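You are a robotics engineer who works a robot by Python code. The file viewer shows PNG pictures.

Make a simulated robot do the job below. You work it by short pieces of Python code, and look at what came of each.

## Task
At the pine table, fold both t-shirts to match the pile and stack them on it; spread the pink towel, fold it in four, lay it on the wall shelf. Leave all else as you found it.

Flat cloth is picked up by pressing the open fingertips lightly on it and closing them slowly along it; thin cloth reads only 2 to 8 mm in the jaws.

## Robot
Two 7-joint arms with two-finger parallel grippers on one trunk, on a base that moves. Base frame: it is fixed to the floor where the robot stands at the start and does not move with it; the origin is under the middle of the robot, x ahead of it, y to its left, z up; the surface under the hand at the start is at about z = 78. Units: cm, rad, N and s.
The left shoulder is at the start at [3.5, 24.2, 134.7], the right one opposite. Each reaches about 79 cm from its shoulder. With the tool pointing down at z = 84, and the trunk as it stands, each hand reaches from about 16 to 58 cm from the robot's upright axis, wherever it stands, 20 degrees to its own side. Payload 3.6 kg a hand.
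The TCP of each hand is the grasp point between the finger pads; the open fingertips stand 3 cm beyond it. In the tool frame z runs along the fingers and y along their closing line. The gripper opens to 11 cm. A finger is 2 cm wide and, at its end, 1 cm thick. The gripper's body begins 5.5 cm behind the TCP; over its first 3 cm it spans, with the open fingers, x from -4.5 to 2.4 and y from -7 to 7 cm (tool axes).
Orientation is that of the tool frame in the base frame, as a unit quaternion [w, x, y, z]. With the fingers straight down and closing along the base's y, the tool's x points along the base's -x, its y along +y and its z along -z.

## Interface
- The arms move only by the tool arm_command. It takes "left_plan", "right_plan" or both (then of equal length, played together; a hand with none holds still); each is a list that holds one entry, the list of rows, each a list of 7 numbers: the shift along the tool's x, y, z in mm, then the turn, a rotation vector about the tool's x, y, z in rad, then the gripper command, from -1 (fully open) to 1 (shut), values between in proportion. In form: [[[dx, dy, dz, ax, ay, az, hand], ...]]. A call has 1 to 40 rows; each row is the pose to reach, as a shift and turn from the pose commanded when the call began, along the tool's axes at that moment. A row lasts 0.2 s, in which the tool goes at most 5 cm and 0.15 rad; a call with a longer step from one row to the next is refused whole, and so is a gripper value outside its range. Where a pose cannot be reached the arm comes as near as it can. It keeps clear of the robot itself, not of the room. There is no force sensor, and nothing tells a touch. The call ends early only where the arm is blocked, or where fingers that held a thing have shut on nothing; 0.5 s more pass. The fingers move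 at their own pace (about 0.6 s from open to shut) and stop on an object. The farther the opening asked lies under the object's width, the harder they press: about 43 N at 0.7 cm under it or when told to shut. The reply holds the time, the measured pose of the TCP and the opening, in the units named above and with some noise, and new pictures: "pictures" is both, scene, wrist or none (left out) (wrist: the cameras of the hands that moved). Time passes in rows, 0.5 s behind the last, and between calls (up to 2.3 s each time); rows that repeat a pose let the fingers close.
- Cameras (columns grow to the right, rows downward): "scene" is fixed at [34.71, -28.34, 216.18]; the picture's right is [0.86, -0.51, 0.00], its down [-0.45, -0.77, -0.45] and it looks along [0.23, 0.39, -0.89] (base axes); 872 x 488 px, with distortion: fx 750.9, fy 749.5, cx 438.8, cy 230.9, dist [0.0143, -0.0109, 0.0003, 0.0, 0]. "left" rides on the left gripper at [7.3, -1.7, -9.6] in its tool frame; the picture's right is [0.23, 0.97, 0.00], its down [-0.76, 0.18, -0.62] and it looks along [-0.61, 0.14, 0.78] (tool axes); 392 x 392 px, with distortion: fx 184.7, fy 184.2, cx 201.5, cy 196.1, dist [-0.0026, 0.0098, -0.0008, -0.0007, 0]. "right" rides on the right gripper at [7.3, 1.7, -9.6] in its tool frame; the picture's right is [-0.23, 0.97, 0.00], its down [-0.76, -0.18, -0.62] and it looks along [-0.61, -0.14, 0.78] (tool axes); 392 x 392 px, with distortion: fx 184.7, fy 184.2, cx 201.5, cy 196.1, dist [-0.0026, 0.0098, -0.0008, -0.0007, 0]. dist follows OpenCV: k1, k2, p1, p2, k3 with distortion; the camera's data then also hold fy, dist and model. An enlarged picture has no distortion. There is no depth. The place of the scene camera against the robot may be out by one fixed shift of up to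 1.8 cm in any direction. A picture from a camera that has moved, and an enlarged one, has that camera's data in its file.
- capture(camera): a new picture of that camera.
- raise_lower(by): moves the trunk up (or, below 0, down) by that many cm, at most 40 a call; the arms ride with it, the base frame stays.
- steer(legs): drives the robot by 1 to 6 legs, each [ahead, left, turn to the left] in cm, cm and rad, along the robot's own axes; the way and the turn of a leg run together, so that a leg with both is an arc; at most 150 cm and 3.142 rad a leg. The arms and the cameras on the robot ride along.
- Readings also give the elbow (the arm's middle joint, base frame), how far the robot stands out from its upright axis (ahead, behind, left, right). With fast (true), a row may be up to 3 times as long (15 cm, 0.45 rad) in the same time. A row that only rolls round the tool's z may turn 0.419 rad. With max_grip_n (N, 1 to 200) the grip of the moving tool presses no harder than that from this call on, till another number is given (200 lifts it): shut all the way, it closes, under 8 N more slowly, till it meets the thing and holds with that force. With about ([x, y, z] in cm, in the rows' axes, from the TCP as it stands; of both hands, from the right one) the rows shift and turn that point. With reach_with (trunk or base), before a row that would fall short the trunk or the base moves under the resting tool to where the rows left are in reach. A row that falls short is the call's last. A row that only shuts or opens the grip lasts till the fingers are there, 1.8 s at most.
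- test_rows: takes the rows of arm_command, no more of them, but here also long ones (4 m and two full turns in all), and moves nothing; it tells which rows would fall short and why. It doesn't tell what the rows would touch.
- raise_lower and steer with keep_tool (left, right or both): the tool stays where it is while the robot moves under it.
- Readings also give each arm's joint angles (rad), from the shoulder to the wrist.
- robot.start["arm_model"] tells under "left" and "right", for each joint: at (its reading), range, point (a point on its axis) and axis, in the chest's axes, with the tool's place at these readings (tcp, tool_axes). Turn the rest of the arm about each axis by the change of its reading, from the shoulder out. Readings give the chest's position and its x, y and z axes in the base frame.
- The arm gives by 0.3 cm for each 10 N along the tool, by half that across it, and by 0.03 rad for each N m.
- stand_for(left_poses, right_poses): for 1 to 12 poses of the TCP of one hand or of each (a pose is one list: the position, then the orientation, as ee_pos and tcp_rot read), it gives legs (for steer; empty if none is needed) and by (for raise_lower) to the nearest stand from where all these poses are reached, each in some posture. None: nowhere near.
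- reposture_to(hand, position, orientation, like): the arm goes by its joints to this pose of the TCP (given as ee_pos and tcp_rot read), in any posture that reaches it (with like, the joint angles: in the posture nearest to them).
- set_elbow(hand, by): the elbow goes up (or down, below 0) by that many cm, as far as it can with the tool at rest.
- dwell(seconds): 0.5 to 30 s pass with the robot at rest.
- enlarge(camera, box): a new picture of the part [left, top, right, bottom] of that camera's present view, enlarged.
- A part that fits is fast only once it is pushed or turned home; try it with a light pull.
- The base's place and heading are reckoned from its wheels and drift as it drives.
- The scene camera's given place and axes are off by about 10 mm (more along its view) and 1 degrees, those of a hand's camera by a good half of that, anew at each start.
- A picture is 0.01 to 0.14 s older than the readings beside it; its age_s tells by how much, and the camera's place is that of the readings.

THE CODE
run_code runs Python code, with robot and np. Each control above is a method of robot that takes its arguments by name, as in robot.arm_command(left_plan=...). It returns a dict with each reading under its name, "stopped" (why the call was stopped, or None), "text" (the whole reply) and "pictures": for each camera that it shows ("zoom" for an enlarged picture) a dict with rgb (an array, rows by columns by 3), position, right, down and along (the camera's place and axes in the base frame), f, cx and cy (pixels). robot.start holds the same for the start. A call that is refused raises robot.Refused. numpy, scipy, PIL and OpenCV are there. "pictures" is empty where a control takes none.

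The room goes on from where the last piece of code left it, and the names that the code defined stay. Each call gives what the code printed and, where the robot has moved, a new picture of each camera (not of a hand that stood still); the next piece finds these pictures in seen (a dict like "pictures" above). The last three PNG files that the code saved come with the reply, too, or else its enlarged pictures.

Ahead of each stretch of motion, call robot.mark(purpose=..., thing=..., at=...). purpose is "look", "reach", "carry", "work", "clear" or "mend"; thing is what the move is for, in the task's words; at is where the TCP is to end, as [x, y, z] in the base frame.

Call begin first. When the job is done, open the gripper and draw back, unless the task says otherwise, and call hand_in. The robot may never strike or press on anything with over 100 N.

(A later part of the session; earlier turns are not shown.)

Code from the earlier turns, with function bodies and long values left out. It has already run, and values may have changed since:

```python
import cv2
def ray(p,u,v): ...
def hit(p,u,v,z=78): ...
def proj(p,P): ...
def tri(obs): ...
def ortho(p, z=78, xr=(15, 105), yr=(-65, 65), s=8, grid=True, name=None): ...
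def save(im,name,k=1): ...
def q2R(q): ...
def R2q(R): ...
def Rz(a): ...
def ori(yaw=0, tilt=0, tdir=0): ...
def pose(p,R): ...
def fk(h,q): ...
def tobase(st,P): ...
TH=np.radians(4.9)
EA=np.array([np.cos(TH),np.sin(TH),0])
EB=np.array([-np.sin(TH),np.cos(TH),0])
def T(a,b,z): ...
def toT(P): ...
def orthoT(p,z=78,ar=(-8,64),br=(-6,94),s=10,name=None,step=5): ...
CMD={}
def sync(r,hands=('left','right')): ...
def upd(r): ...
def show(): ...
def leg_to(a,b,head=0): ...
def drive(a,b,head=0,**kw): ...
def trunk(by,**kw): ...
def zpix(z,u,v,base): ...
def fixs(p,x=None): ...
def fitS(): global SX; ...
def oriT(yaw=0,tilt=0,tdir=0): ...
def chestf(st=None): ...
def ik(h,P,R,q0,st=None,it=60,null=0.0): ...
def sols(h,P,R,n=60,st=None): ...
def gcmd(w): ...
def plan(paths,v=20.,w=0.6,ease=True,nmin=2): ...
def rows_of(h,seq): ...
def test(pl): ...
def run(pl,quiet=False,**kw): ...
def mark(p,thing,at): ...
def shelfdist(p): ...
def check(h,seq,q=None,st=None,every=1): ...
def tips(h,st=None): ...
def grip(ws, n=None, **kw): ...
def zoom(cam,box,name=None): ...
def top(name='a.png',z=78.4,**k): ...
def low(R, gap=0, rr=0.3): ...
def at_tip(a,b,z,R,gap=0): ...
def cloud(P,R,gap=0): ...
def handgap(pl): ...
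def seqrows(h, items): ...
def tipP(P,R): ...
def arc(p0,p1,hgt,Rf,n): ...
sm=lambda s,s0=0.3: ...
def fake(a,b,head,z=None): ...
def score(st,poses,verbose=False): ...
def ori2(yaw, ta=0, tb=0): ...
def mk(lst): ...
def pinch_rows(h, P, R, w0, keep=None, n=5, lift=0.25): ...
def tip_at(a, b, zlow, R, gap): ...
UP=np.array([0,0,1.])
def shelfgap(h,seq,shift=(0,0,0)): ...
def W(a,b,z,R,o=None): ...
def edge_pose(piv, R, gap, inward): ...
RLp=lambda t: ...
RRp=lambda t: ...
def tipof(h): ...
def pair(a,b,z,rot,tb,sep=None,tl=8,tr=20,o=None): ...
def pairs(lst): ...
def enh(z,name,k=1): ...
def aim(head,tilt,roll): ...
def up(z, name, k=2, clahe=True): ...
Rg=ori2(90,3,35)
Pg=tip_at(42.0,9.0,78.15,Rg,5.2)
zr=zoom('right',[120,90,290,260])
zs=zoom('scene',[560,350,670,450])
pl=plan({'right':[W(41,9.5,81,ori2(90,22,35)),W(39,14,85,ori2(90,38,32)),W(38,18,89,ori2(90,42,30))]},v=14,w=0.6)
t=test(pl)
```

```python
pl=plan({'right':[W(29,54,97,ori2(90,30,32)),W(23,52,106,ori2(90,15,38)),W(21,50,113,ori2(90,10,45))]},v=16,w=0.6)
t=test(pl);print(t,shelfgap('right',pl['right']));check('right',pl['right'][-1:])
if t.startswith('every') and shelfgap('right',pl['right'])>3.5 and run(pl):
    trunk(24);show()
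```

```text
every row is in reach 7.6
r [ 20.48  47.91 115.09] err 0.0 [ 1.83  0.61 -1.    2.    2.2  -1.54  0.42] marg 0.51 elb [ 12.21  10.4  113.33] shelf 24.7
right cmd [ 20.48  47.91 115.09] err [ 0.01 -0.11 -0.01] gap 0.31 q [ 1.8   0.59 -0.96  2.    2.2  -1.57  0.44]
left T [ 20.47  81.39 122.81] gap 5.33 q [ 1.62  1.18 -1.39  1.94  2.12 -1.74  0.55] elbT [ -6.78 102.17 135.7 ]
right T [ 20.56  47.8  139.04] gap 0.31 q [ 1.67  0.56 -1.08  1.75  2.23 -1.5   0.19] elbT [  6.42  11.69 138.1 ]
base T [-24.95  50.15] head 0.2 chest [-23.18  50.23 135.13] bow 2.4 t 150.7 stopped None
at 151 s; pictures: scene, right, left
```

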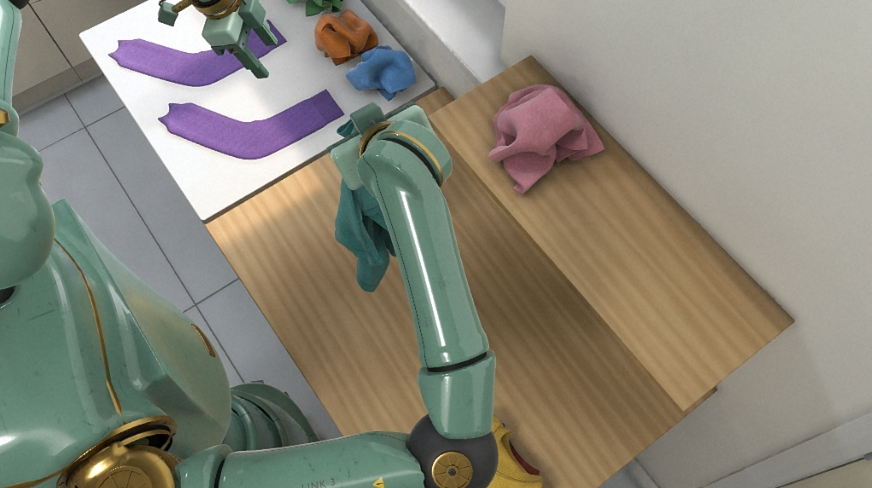

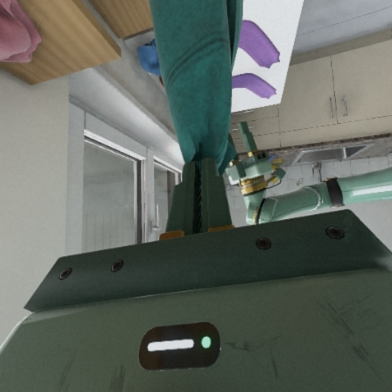

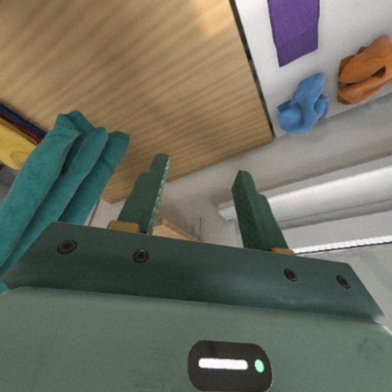

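```python
mark('reach','teal t-shirt',T(12,62,104))
pl=plan({'left':[W(9,70,106,aim(-38,78,-90),5)]},v=20,w=0.7)
t=test(pl);print(t,handgap(pl));check('left',pl['left'][-1:])
if t.startswith('every'): run(pl)
def upr(z,name,k=2,clahe=True):
    im=z['rgb']
    if clahe:
        g=cv2.cvtColor(im,cv2.COLOR_RGB2LAB);g[...,0]=cv2.createCLAHE(2.5,(3,3)).apply(g[...,0]);im=cv2.cvtColor(g,cv2.COLOR_LAB2RGB)
    save(im,name,k)
def view(ps,c,head,size=(40,64),s=14,name='a.png',clahe=True):
    # rectify pictures onto the upright plane through c (table coords) that faces heading head
    n=np.radians(head)+TH;d=np.array([np.cos(n),np.sin(n),0]);rgt=np.array([np.sin(n),-np.cos(n),0])
    U,V=np.meshgrid((np.arange(int(size[0]*s))/s-size[0]/2),(size[1]/2-np.arange(int(size[1]*s))/s))
    P=T(*c)+U.reshape(-1,1)*rgt+V.reshape(-1,1)*UP;out=np.zeros(U.shape+(3,),np.uint8)
    for p in ps:
        uv=proj(p,P).astype(np.float32);H,Wd=p['rgb'].shape[:2];m=((uv[:,0]>0)&(uv[:,0]<Wd-1)&(uv[:,1]>0)&(uv[:,1]<H-1)).reshape(U.shape)
        im=cv2.remap(np.ascontiguousarray(p['rgb']),uv[:,0].reshape(U.shape),uv[:,1].reshape(U.shape),cv2.INTER_CUBIC);out[m]=im[m]
    if clahe:
        g=cv2.cvtColor(out,cv2.COLOR_RGB2LAB);g[...,0]=cv2.createCLAHE(2.5,(3,3)).apply(g[...,0]);out=cv2.cvtColor(g,cv2.COLOR_LAB2RGB)
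    for z_ in range(int(np.ceil((c[2]-size[1]/2)/5))*5,int(c[2]+size[1]/2),5):
        cv2.putText(out,str(z_),(2,int((c[2]+size[1]/2-z_)*s)+4),0,0.45,(255,255,0),1)
    save(out,name);o=np.array(ps[0]['position'])
    return dict(position=o,pt=lambda u,v:T(*c)+(u/s-size[0]/2)*rgt+(size[1]/2-v/s)*UP,cam=ps[0])
def tiles(cam,boxes): return [zoom(cam,b_) for b_ in boxes]
full=robot.capture(camera='left')['pictures']['left'];print(proj(full,[T(21,50,z_) for z_ in(80,100,120,137)]))
```

```text
left hand would fall short: row 8, 9, 10, 11, 12 (row 8: joint 4 at its end (1 is at the shoulder); short by 1.0 cm and 0.07 rad; another posture of the arm reaches the last pose; with reach_with the robot looks for a place from which the rows are in reach) 24.8
l [  6.69  71.81 106.62] err 0.0 [ 0.68  1.39 -1.72  2.32 -1.23 -0.75  0.88] marg 0.19 elb [-16.7  104.59 128.08] shelf 51.2
[[ 103.57   95.31]
 [  73.95  145.96]
 [  19.27  237.62]
 [-108.24  426.23]]
at 151 s; pictures: scene
```

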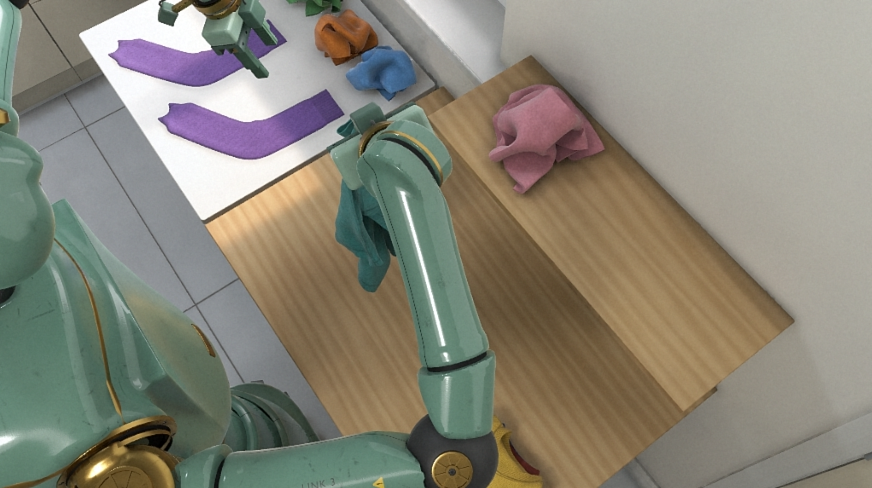

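```python
for tip,hd,tl in(((22,72,106),-65,70),((18,72,104),-58,65),((24,73,106),-70,75)):
    pl=plan({'left':[W(*tip,aim(hd,tl,-90),5)]},v=20,w=0.7)
    print(test(pl));check('left',pl['left'],every=4);check('left',pl['left'][-1:]);print(shelfgap('left',pl['left']))
```

```text
every row is in reach
l [ 20.47  81.23 122.45] err 0.0 [ 1.6   1.19 -1.38  1.96  2.08 -1.7   0.5 ] marg 0.55 elb [ -7.09 102.32 135.41] shelf 42.4
l [ 20.56  79.55 118.55] err 0.0 [ 1.34  1.31 -1.3   2.12  1.69 -1.21 -0.03] marg 0.39 elb [-10.78 103.84 132.99] shelf 41.6
l [ 20.65  77.75 114.4 ] err 0.0 [ 1.12  1.37 -1.33  2.12  1.47 -0.63 -0.74] marg 0.39 elb [-13.18 104.45 131.51] shelf 40.9
l [ 20.74  75.95 110.25] err 0.0 [ 0.78  1.29 -1.15  1.94  2.22 -0.38 -2.21] marg 0.58 elb [-13.02 103.71 127.72] shelf 40.0
l [ 20.81  74.55 107.03] err 0.0 [ 0.31  0.98 -0.51  1.71  2.37 -0.89 -2.66] marg 0.34 elb [-14.02  99.48 117.77] shelf 38.7
l [ 20.81  74.55 107.03] err 0.0 [ 0.44  1.07 -0.74  1.71  2.53 -0.77 -2.82] marg 0.19 elb [-12.93 100.89 120.58] shelf 38.7
17.9
every row is in reach
l [ 20.37  81.21 122.38] err 0.0 [ 1.6   1.19 -1.38  1.97  2.07 -1.7   0.5 ] marg 0.54 elb [ -7.12 102.34 135.4 ] shelf 42.4
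l [ 19.34  79.34 117.75] err 0.0 [ 1.34  1.33 -1.32  2.17  1.65 -1.23  0.  ] marg 0.34 elb [-11.25 104.   132.98] shelf 41.7
l [ 18.24  77.35 112.8 ] err 0.0 [ 1.1   1.41 -1.37  2.21  1.26 -0.64 -0.6 ] marg 0.30 elb [-14.19 104.73 131.69] shelf 41.7
l [ 17.14  75.35 107.86] err 0.0 [ 1.01  1.36 -1.54  2.07  1.91 -0.16 -2.09] marg 0.45 elb [-13.68 104.36 129.97] shelf 41.7
l [ 16.56  74.31 105.27] err 0.0 [ 1.65  1.2  -2.4   1.94  0.7   0.38 -1.31] marg 0.16 elb [ -8.11 102.77 133.41] shelf 41.5
20.7
every row is in reach
l [ 20.53  81.26 122.44] err 0.0 [ 1.59  1.19 -1.38  1.96  2.07 -1.69  0.5 ] marg 0.55 elb [ -7.12 102.34 135.39] shelf 42.5
l [ 21.15  79.86 118.49] err 0.0 [ 1.32  1.32 -1.29  2.1   1.69 -1.15 -0.09] marg 0.41 elb [-11.08 103.94 132.87] shelf 41.7
l [ 21.82  78.37 114.27] err 0.0 [ 1.1   1.37 -1.32  2.05  1.62 -0.53 -0.98] marg 0.47 elb [-13.1  104.39 131.23] shelf 40.9
l [ 22.49  76.88 110.05] err 0.0 [ 0.53  1.18 -0.81  1.78  2.43 -0.6  -2.4 ] marg 0.43 elb [-13.09 102.48 123.87] shelf 39.8
l [ 23.01  75.72 106.78] err 0.0 [ 0.33  0.75 -0.3   1.48  2.42 -1.29 -2.63] marg 0.37 elb [-12.1   95.13 113.46] shelf 38.4
l [ 23.01  75.72 106.78] err 0.0 [ 0.44  0.91 -0.59  1.48  2.62 -1.1  -2.82] marg 0.18 elb [-11.24  98.11 117.23] shelf 38.4
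17.2
at 152 s; pictures: scene
```

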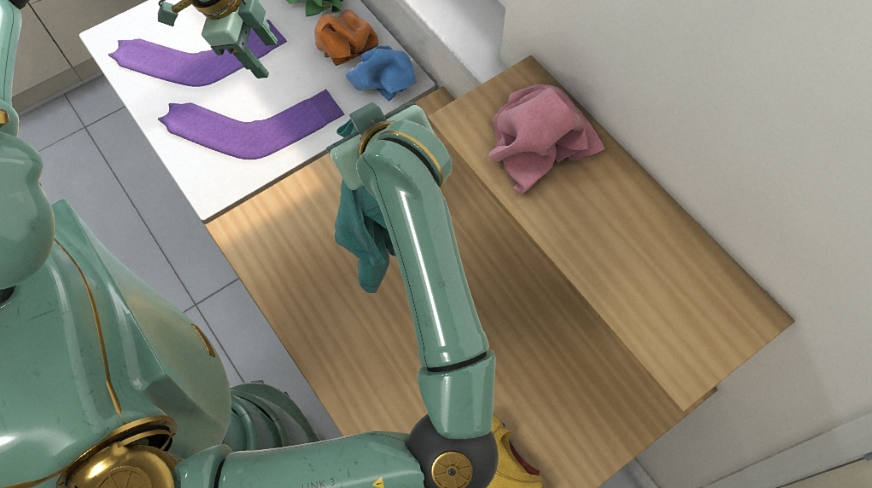

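```python
pl=plan({'left':[W(19,70,114,ori2(-90,5,-52),10)]},v=20,w=0.7)
t=test(pl);print(t,handgap(pl));check('left',pl['left'][-1:])
if t.startswith('every'): run(pl)
full=robot.capture(camera='left')['pictures']['left'];print(proj(full,[T(21,50,z_) for z_ in(80,100,120,137)]))
ps=[full]+tiles('left',[[130,0,270,140],[130,110,270,250]])
V=view(ps,(21,50,105),-90,size=(36,54),s=18)
```

```text
every row is in reach 24.8
l [ 18.74  72.36 115.84] err 0.0 [ 1.1   1.16 -1.17  1.83  2.45 -1.16 -0.83] marg 0.42 elb [ -7.84 101.97 128.72] shelf 36.4
left cmd [ 18.74  72.36 115.84] err [ 0.03 -0.03  0.01] gap 9.82 q [ 1.1   1.16 -1.18  1.83  2.45 -1.16 -0.83]
[[212.56  -1.82]
 [198.81 108.03]
 [185.25 214.56]
 [173.78 304.05]]
at 155 s; pictures: scene, left, a.png
```

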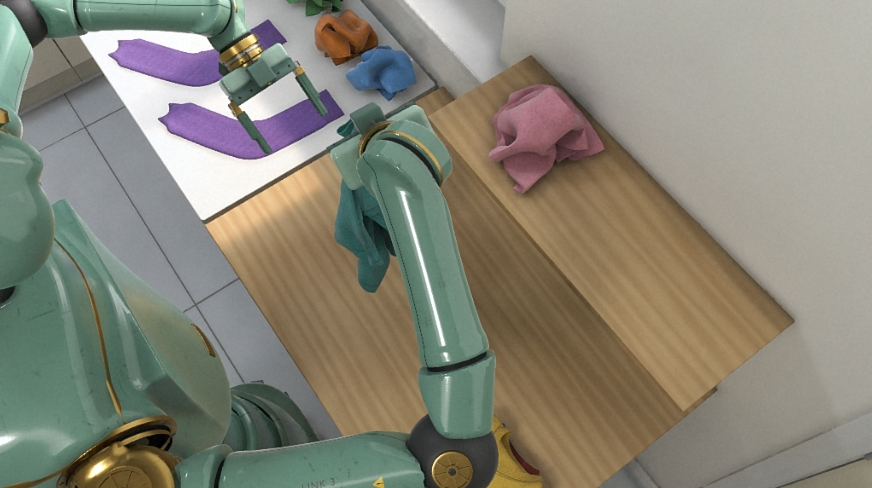

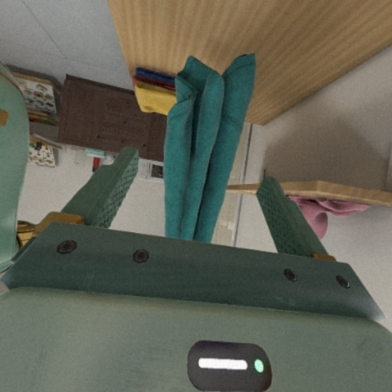

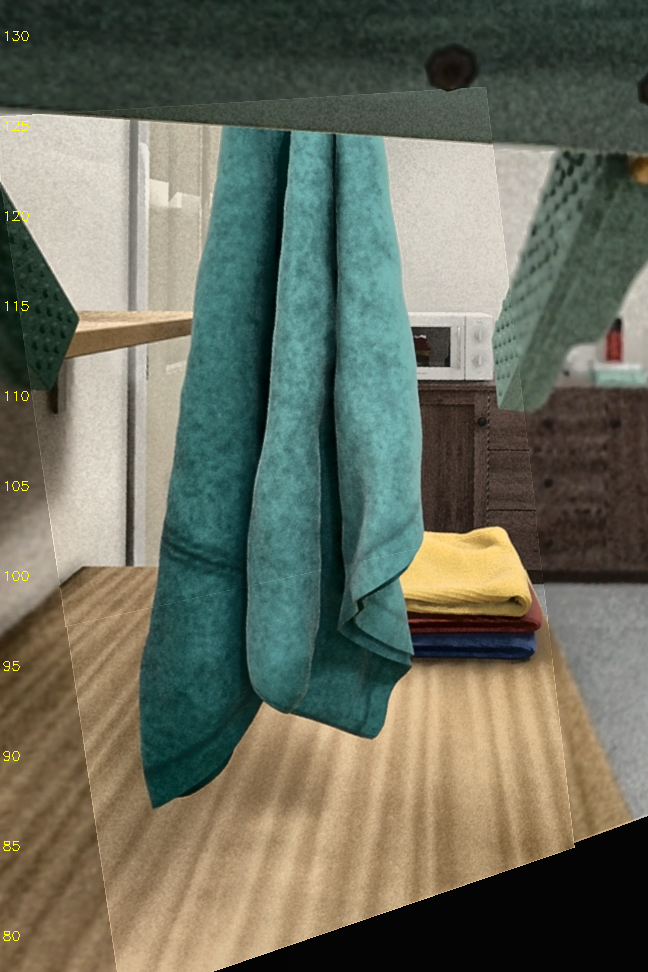

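```python
zs=zoom('scene',[310,165,430,305]);upr(zs,'a.png',1.5)
zl=zoom('left',[155,45,235,125]);upr(zl,'b.png',2.5)
zr=zoom('right',[130,0,280,150]);upr(zr,'c.png',2)
```

```text
at 155 s; pictures: a.png, b.png, c.png
```

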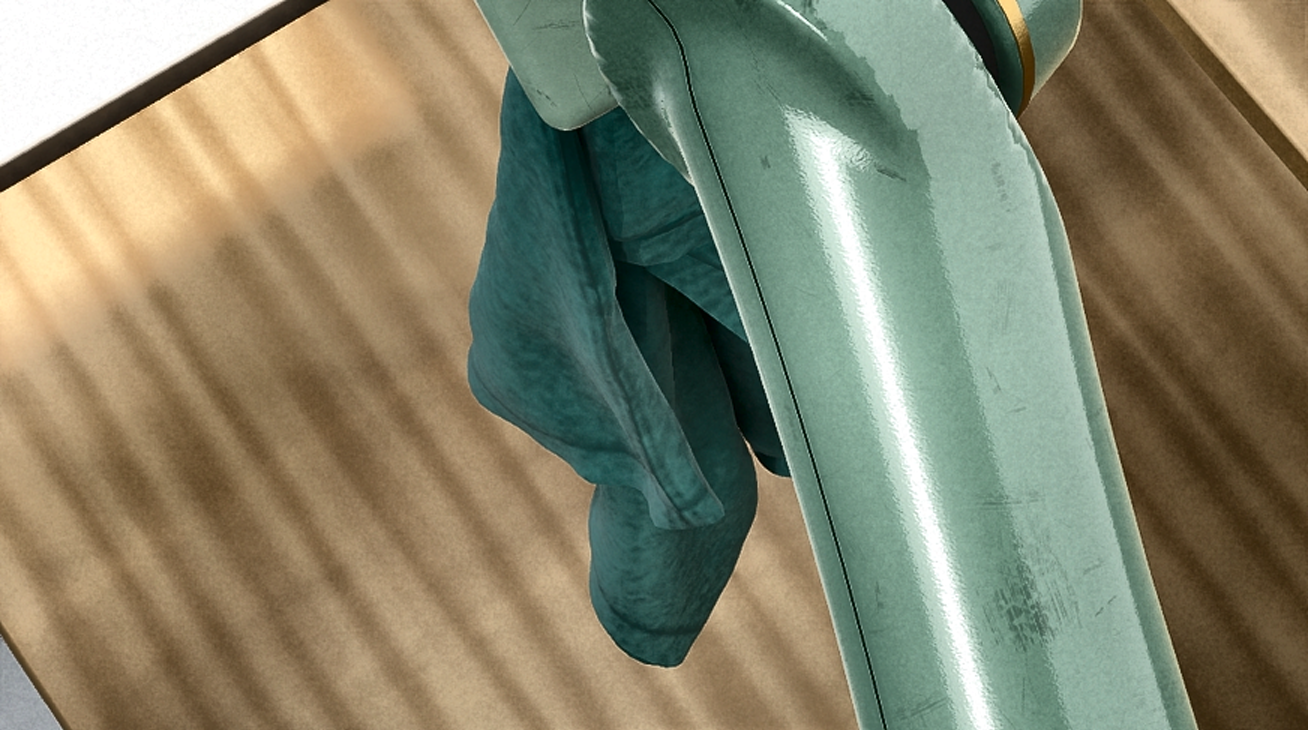

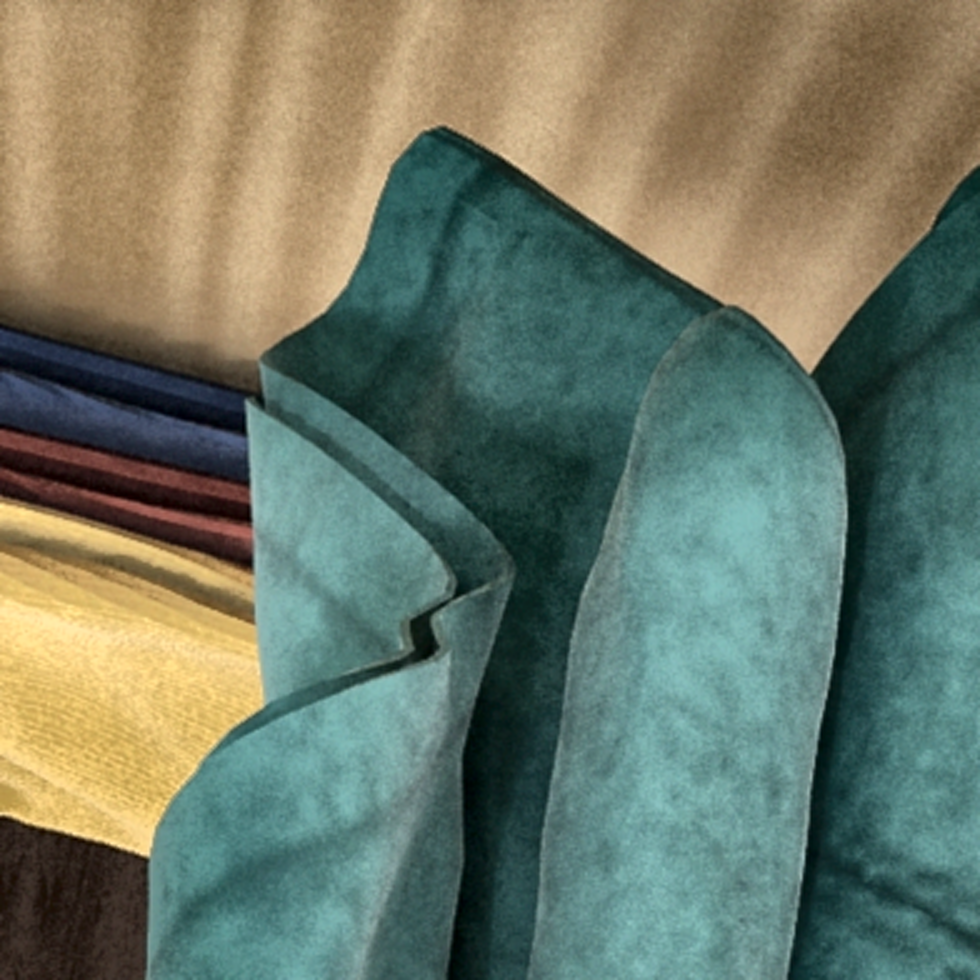

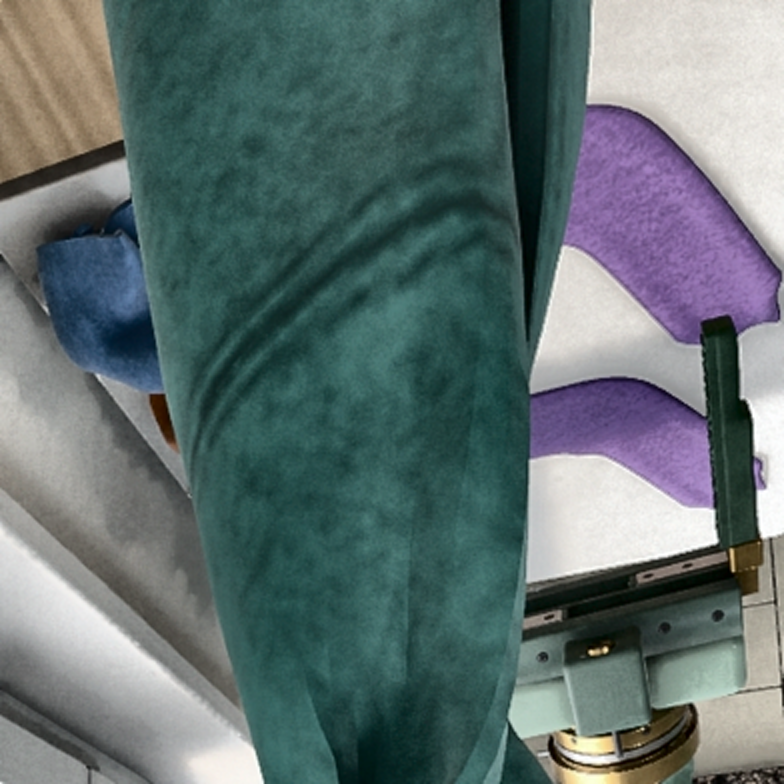

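```python
X,e=tri([(zs,677/1.5,665/1.5),(zl,440/2.5,128/2.5)]);print('far hem corner',toT(X),e,np.linalg.norm(X-tipof('right')))
X,e=tri([(zs,472/1.5,385/1.5),(zl,160/2.5,820/2.5)]);print('hem bulge',toT(X),e,np.linalg.norm(X-tipof('right')))
for z_ in(98,100,102,104): X=hit(zs,690/1.5,525/1.5,z_);print(toT(X),round(np.linalg.norm(X-tipof('right')),1))
```

```text
far hem corner [18.1  48.32 89.73] [0.35835290844378137, 0.3583529084437726] 47.34192422886175
hem bulge [ 15.55  54.73 103.86] [0.12958135121612713, 0.12958135121612518] 33.90750951031554
[19.43 49.07 98.  ] 39.0
[ 19.05  48.26 100.  ] 37.0
[ 18.66  47.46 102.  ] 35.1
[ 18.27  46.65 104.  ] 33.2
at 155 s; pictures: none, as the robot has not moved
```

```python
mark('reach','teal t-shirt',T(16,52,104))
pl=plan({'right':[W(22,49,137,aim(45,42,-10)),W(23,48,137,aim(15,42,-35))],'left':[W(12,65,112,aim(-50,48,0),6),W(11,56,107,aim(-20,55,0),5)]},v=16,w=0.6)
t=test(pl);print(t,handgap(pl),shelfgap('right',pl['right']));check('right',pl['right'],every=5);check('left',pl['left'],every=5)
print('closing dir',[np.round(CMD['right'][1][:,1]@np.array([EA,EB,UP]).T,2),np.round(pl['right'][-1][1][:,1]@np.array([EA,EB,UP]).T,2)])
```

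```text
left hand would fall short: row 9, 10, 11, 12, 13, 14, 15, 16, 17 (row 9: joint 4 at its end (1 is at the shoulder); short by 0.5 cm and 0.035 rad; the last pose is in reach with the trunk moved by 5.0 cm; with reach_with the robot looks for a place from which the rows are in reach) 22.2 27.7
r [ 20.56  47.78 139.05] err 0.0 [ 1.67  0.56 -1.08  1.77  2.2  -1.51  0.25] marg 0.66 elb [  6.48  11.67 137.97] shelf 40.1
r [ 20.56  47.62 139.21] err 0.0 [ 1.82  0.59 -1.24  1.89  2.   -1.46  0.94] marg 0.62 elb [  5.51  11.15 141.83] shelf 43.3
r [ 20.67  47.54 139.23] err 0.0 [ 2.    0.54 -1.41  1.94  1.89 -1.53  1.68] marg 0.57 elb [  4.83  12.58 146.13] shelf 46.7
r [ 21.03  47.48 139.23] err 0.0 [ 2.16  0.44 -1.58  1.91  1.91 -1.63  2.34] marg 0.60 elb [  3.94  15.48 150.49] shelf 49.6
l [ 18.2   72.16 115.82] err 0.0 [ 1.05  1.18 -1.12  1.88  2.4  -1.13 -0.78] marg 0.46 elb [ -8.48 102.21 128.48] shelf 36.8
l [ 11.98  68.77 114.78] err 0.0 [ 1.02  1.34 -1.25  2.36  1.54 -0.72  0.11] marg 0.15 elb [-12.67 104.14 130.37] shelf 41.3
l [  9.74  63.65 112.64] err 5.1 [ 0.81  1.1  -1.23  2.51  0.75 -1.19  1.2 ] marg 0.00 elb [ -9.12 100.94 123.75] shelf 41.5
l [  8.74  57.35 109.03] err 0.0 [ 0.57  0.64 -1.31  2.5   0.41 -1.8   1.65] marg 0.01 elb [ -7.3   90.87 112.42] shelf 44.5
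closing dir [array([-0.98,  0.12, -0.13]), array([0.2 , 0.9 , 0.38])]
at 155 s; pictures: scene
```

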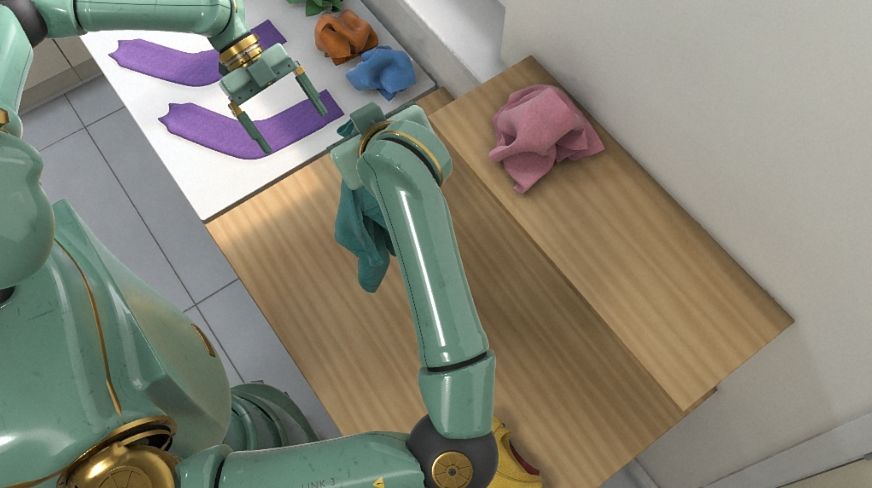

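```python
pl=plan({'right':[W(24,50,137,aim(40,42,-12)),W(27,50,137,aim(2,42,-40))],'left':[W(17,67,112,aim(-58,50,0),7),W(16,60,108,aim(-30,52,0),5.5)]},v=16,w=0.6)
t=test(pl);print(t,handgap(pl),shelfgap('right',pl['right']));check('right',pl['right'][-1:]);check('left',pl['left'],every=5)
if t.startswith('every'): run(pl)
zl=zoom('left',[110,60,300,250]);upr(zl,'b.png',2);zs=zoom('scene',[320,150,480,310]);upr(zs,'a.png',1.2)
```

```text
every row is in reach 20.6 25.6
r [ 24.99  49.93 139.23] err 0.0 [ 2.16  0.24 -1.63  1.66  1.93 -1.76  2.65] marg 0.35 elb [  5.35  21.46 151.07] shelf 47.6
l [ 18.58  72.27 115.79] err 0.0 [ 1.05  1.16 -1.12  1.85  2.41 -1.15 -0.79] marg 0.45 elb [ -8.18 102.03 128.31] shelf 36.6
l [ 16.65  70.51 114.78] err 0.0 [ 1.02  1.26 -1.18  2.11  1.98 -0.81 -0.38] marg 0.40 elb [-10.6  103.26 129.23] shelf 38.0
l [ 15.3   67.62 113.22] err 0.0 [ 0.99  1.22 -1.25  2.31  1.22 -0.75  0.46] marg 0.20 elb [-10.16 102.83 128.1 ] shelf 38.6
l [ 14.25  63.35 110.97] err 0.0 [ 0.8   1.01 -1.21  2.42  0.72 -1.14  1.17] marg 0.09 elb [ -7.56  99.39 122.14] shelf 38.8
right cmd [ 24.99  49.93 139.23] err [-0.09  0.07  0.02] gap 0.31 q [ 2.23  0.23 -1.71  1.66  1.95 -1.68  2.63]
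left cmd [ 13.95  61.18 109.85] err [ 0.01 -0.04  0.05] gap 5.42 q [ 0.77  0.88 -1.25  2.42  0.61 -1.35  1.38]
at 160 s; pictures: scene, right, left, b.png, a.png
```

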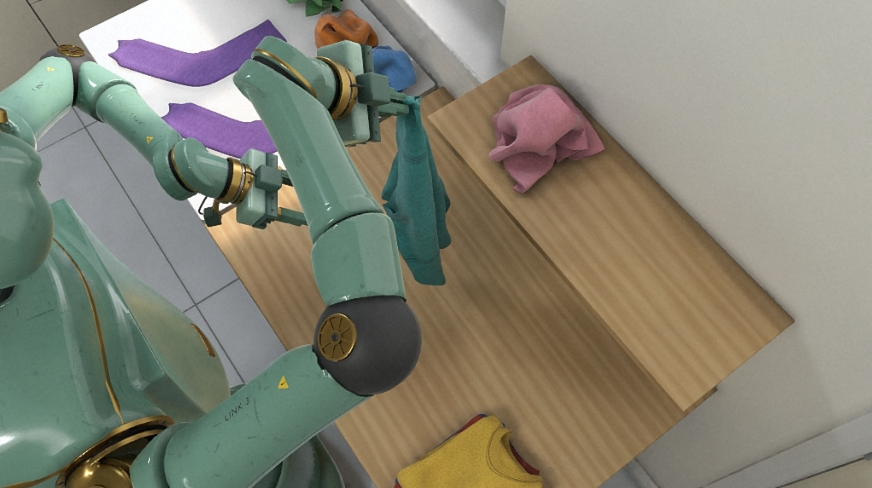

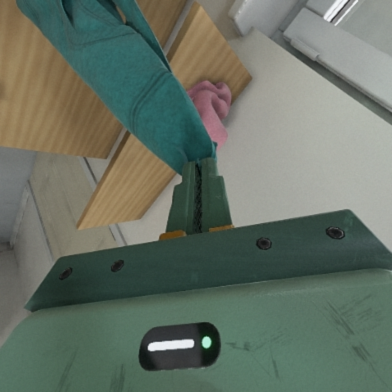

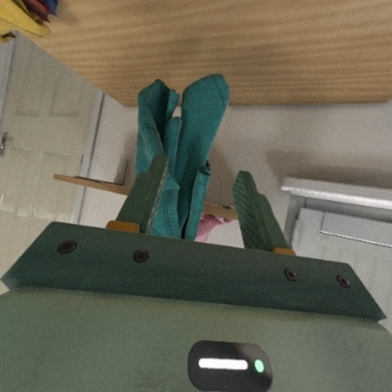

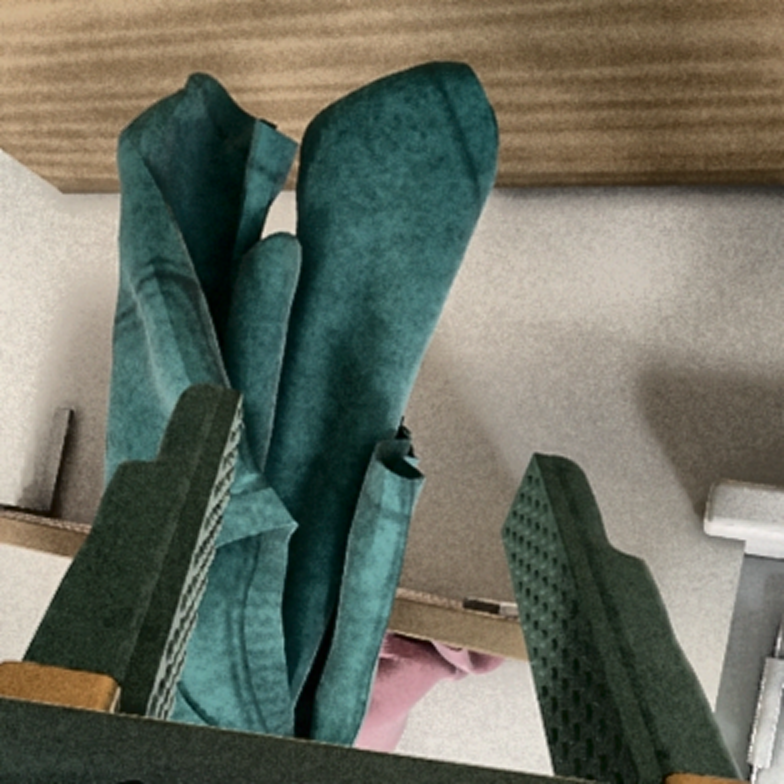

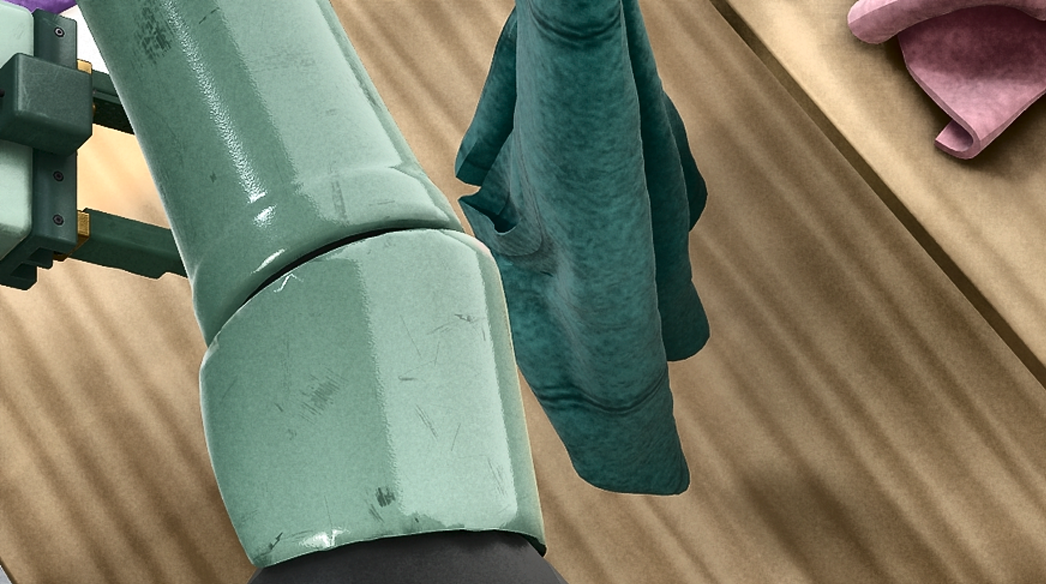

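```python
for nm,a_,b_ in(('corner lo',(457,176),(378,445)),('corner hi',(480,184),(422,478)),('collar tip',(459,199),(297,525))):
    X,e=tri([(zs,a_[0]/1.2,a_[1]/1.2),(zl,b_[0]/2,b_[1]/2)]);print(nm,toT(X),np.round(e,2))
zl2=zoom('left',[185,150,235,200]);upr(zl2,'b.png',2);zs2=zoom('scene',[372,170,412,220]);upr(zs2,'a.png',1)
```

```text
corner lo [ 25.45  55.66 106.16] [0.24 0.24]
corner hi [ 26.58  55.87 106.27] [1.41 1.41]
collar tip [ 24.3   53.56 109.06] [0.57 0.57]
at 160 s; pictures: b.png, a.png
```

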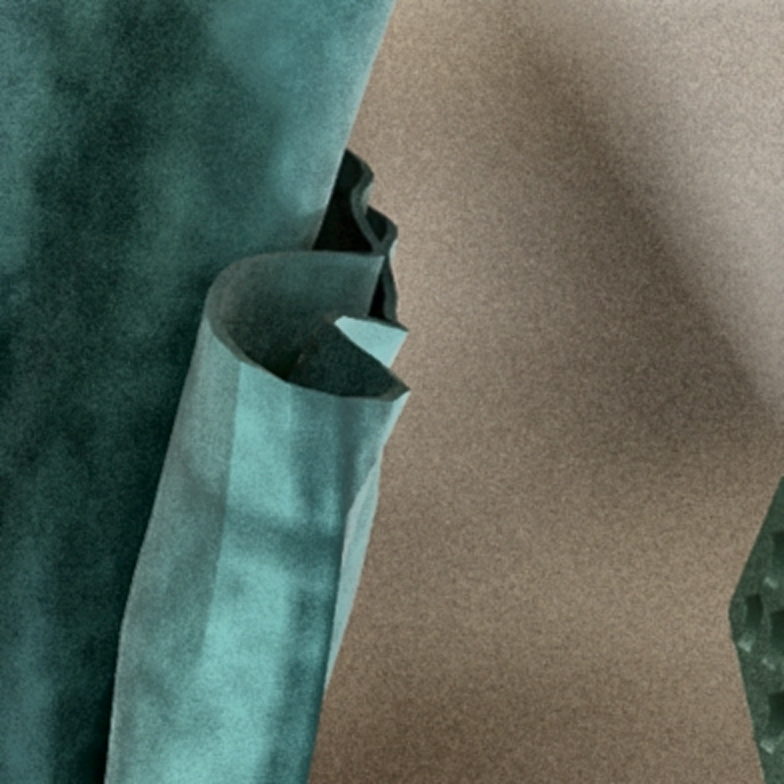

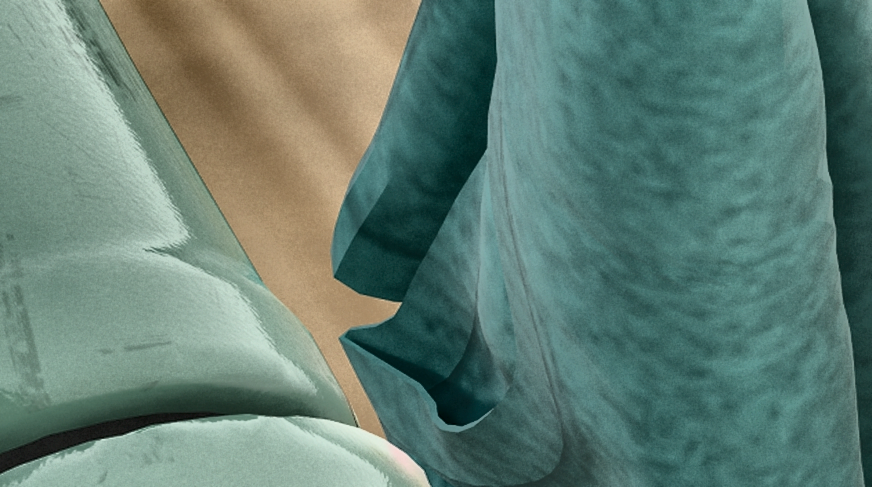

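```python
Rg=aim(-25,60,0);F=T(27.3,55.5,107.0)
mark('reach','teal t-shirt',tipP(F,Rg))
pl=plan({'left':[(tipP(F-5.5*Rg[:,2],Rg),Rg,3.4)]},v=10,w=0.5)
t=test(pl);print(t,handgap(pl),shelfgap('left',pl['left']))
if t.startswith('every'): run(pl)
zl3=zoom('left',[150,90,270,210]);upr(zl3,'b.png',2)
```

```text
every row is in reach 18.1 13.5
left cmd [ 20.63  58.61 111.25] err [ 0.01 -0.01  0.1 ] gap 3.31 q [ 0.81  0.72 -1.21  2.22  0.48 -1.3   1.41]
at 162 s; pictures: scene, left, b.png
```

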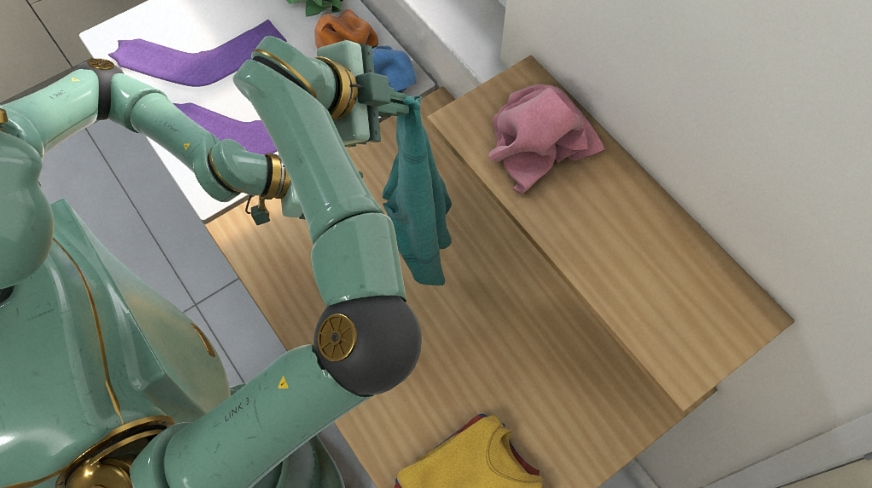

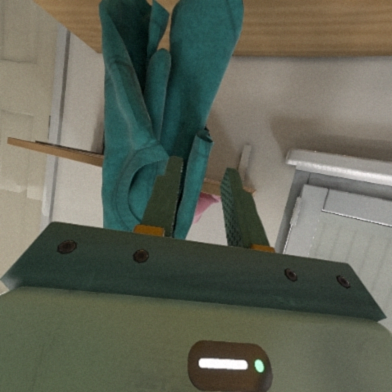

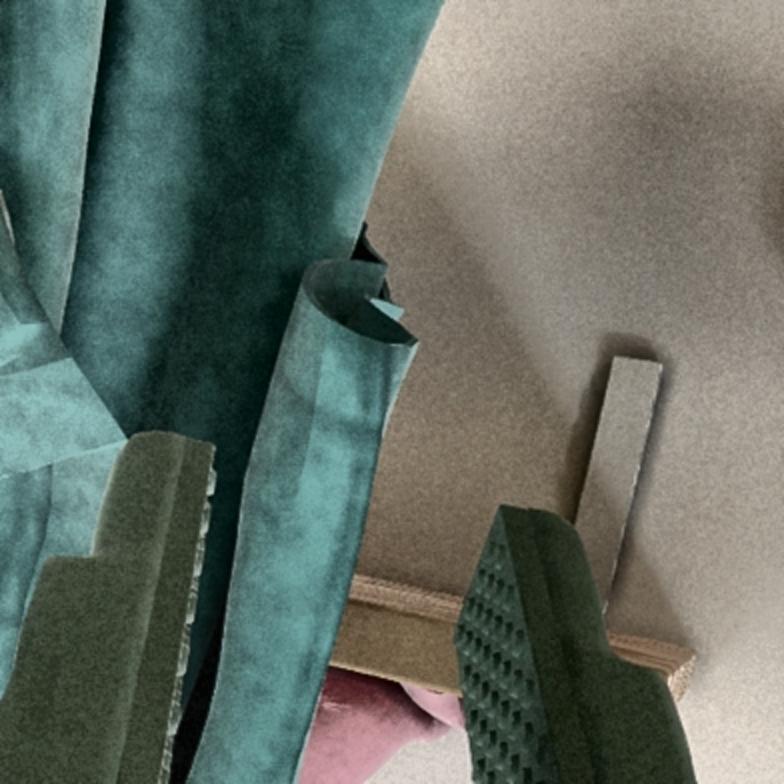

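```python
X,e=tri([(zs2,334,277),(zl2,207/2,318/2),(zl3,302/2,280/2)]);print(toT(X),np.round(e,2))
d=np.linalg.norm(X-zl3['position'])
P,R=CMD['left']
for nm,uv in(('left edge',(302,280)),('kink',(417,343)),('left edge up',(243,500)),('right edge up',(372,500))):
    Y=np.array(zl3['position'])+d*ray(zl3,uv[0]/2,uv[1]/2);print(nm,R.T@(Y-P),toT(Y))
print('tips seen',[R.T@(np.array(zl3['position'])+ray(zl3,u/2,v/2)*k-P) for u,v,k in((215,445,14.1),(502,508,14.5))])
```

```text
[ 25.26  55.45 106.59] [0.24 0.11 0.14]
left edge [ 1.24 -0.77  7.11] [ 25.32  55.57 106.62]
kink [0.86 0.98 6.79] [ 25.98  57.19 107.11]
left edge up [-1.62 -0.99  5.82] [ 25.51  55.24 109.75]
right edge up [-1.21  0.83  5.86] [ 26.13  56.96 109.37]
tips seen [array([ 0.63, -1.55,  2.95]), array([0.63, 1.89, 2.92])]
at 162 s; pictures: none, as the robot has not moved
```

```python
Pn=P+R@np.array([-0.1,-0.1,6.1])
if run(plan({'left':[(Pn,R,3.4)]},v=6)):
    zl3=zoom('left',[150,110,270,230]);upr(zl3,'a.png',2)
    mark('work','teal t-shirt',Pn);grip({'left':0})
zl3=zoom('left',[130,90,290,250]);upr(zl3,'b.png',2)
```

```text
left cmd [ 25.42  56.27 108.29] err [0.04 0.   0.08] gap 3.31 q [ 0.84  0.6  -1.25  1.98  0.42 -1.15  1.35]
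left cmd [ 25.42  56.27 108.29] err [0.04 0.02 0.09] gap 0.24 q [ 0.84  0.6  -1.25  1.98  0.42 -1.15  1.34]
at 166 s; pictures: scene, left, a.png, b.png
```

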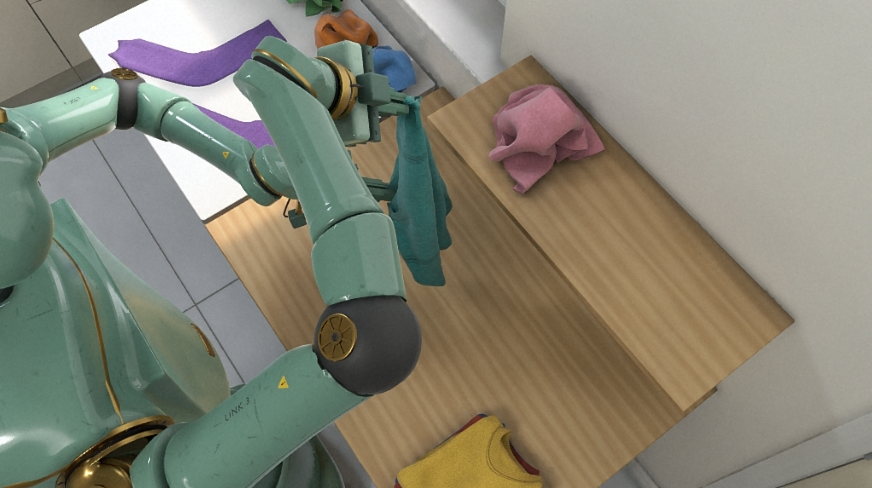

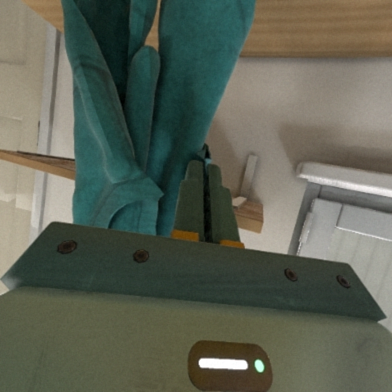

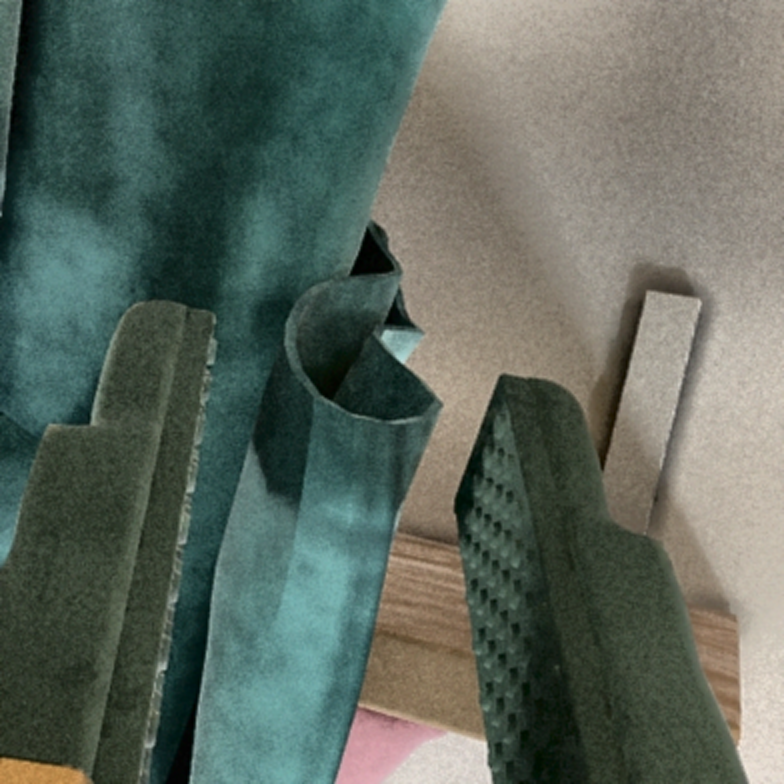

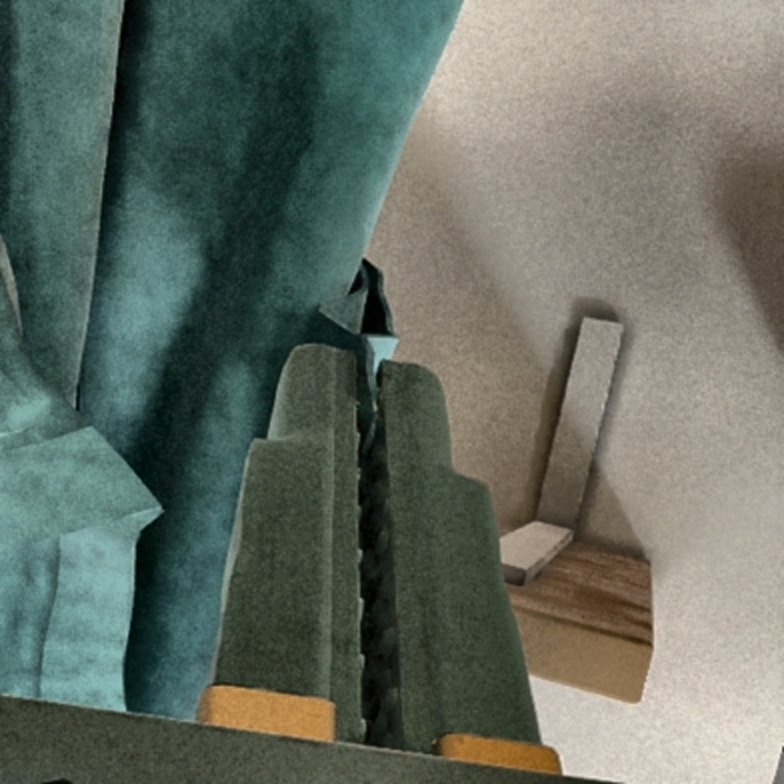

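```python
mark('work','teal t-shirt',T(17,68,126))
pl=plan({'right':[W(23,46,135,aim(40,35,-5)),W(18,39.5,131,ori2(90,12,20))],'left':[W(23,66,113,aim(-45,40,-10)),W(18,68,122.5,ori2(-90,10,-5))]},v=14,w=0.6)
t=test(pl);print(t,handgap(pl));check('right',pl['right'][-1:]);check('left',pl['left'][-1:])
dd=[np.linalg.norm((l[0]+3*l[1][:,2])-(r_[0]+3*r_[1][:,2])) for l,r_ in zip(pl['left'],pl['right'])];print(np.round(dd,1))
if t.startswith('every') and max(dd)<31.3: run(pl)
```

```text
every row is in reach 18.1
r [ 17.38  38.5  133.76] err 0.0 [ 1.86  0.75 -1.34  1.94  2.35 -1.77  0.27] marg 0.51 elb [  2.6    6.91 141.99] shelf 44.8
l [ 17.48  68.26 125.44] err 0.0 [ 1.79  0.83 -1.5   2.02  2.25 -1.9   0.24] marg 0.49 elb [  1.39  95.48 139.66] shelf 39.9
[30.7 30.7 30.7 30.7 30.6 30.6 30.5 30.4 30.3 30.1 29.8 29.5 29.3 29.1 28.9 28.9 29.  29.2 29.6 29.7]
right cmd [ 17.38  38.5  133.76] err [-0.07  0.03  0.1 ] gap 0.29 q [ 1.8   0.73 -1.26  1.94  2.36 -1.85  0.33]
left cmd [ 17.48  68.26 125.44] err [0.01 0.02 0.06] gap 0.24 q [ 1.82  0.83 -1.53  2.02  2.25 -1.87  0.23]
at 171 s; pictures: scene, right, left
```

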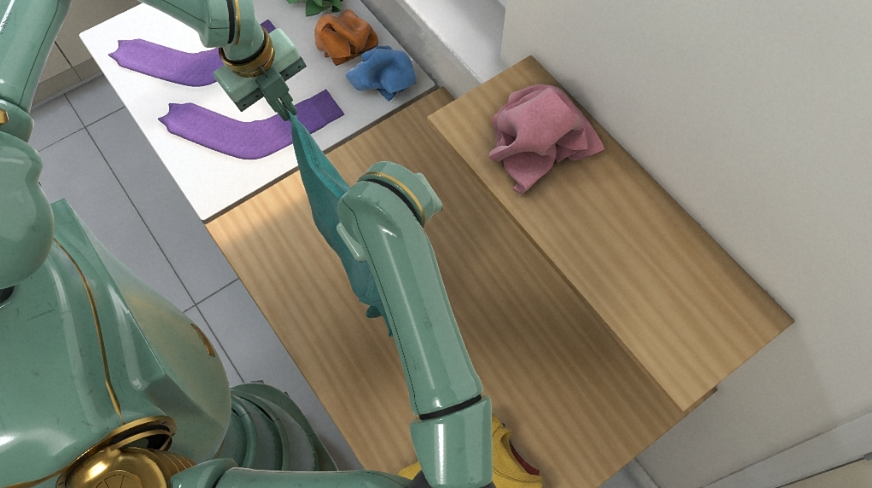

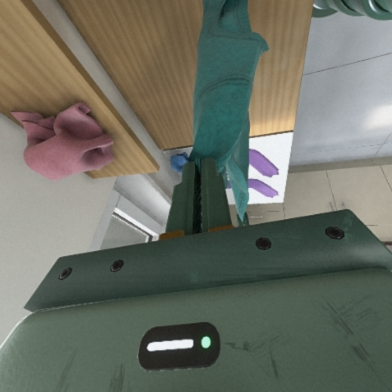

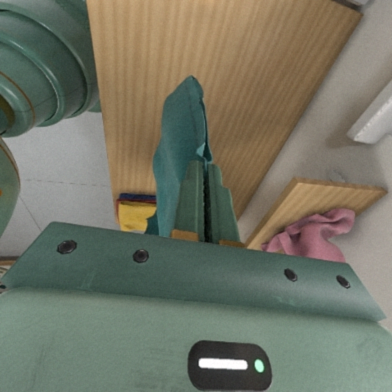

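```python
zr=zoom('right',[140,0,310,170]);upr(zr,'a.png',2);zl=zoom('left',[110,60,290,240]);upr(zl,'b.png',2);zs=zoom('scene',[250,100,450,350]);upr(zs,'c.png',1.3)
```

```text
at 174 s; pictures: a.png, b.png, c.png
```

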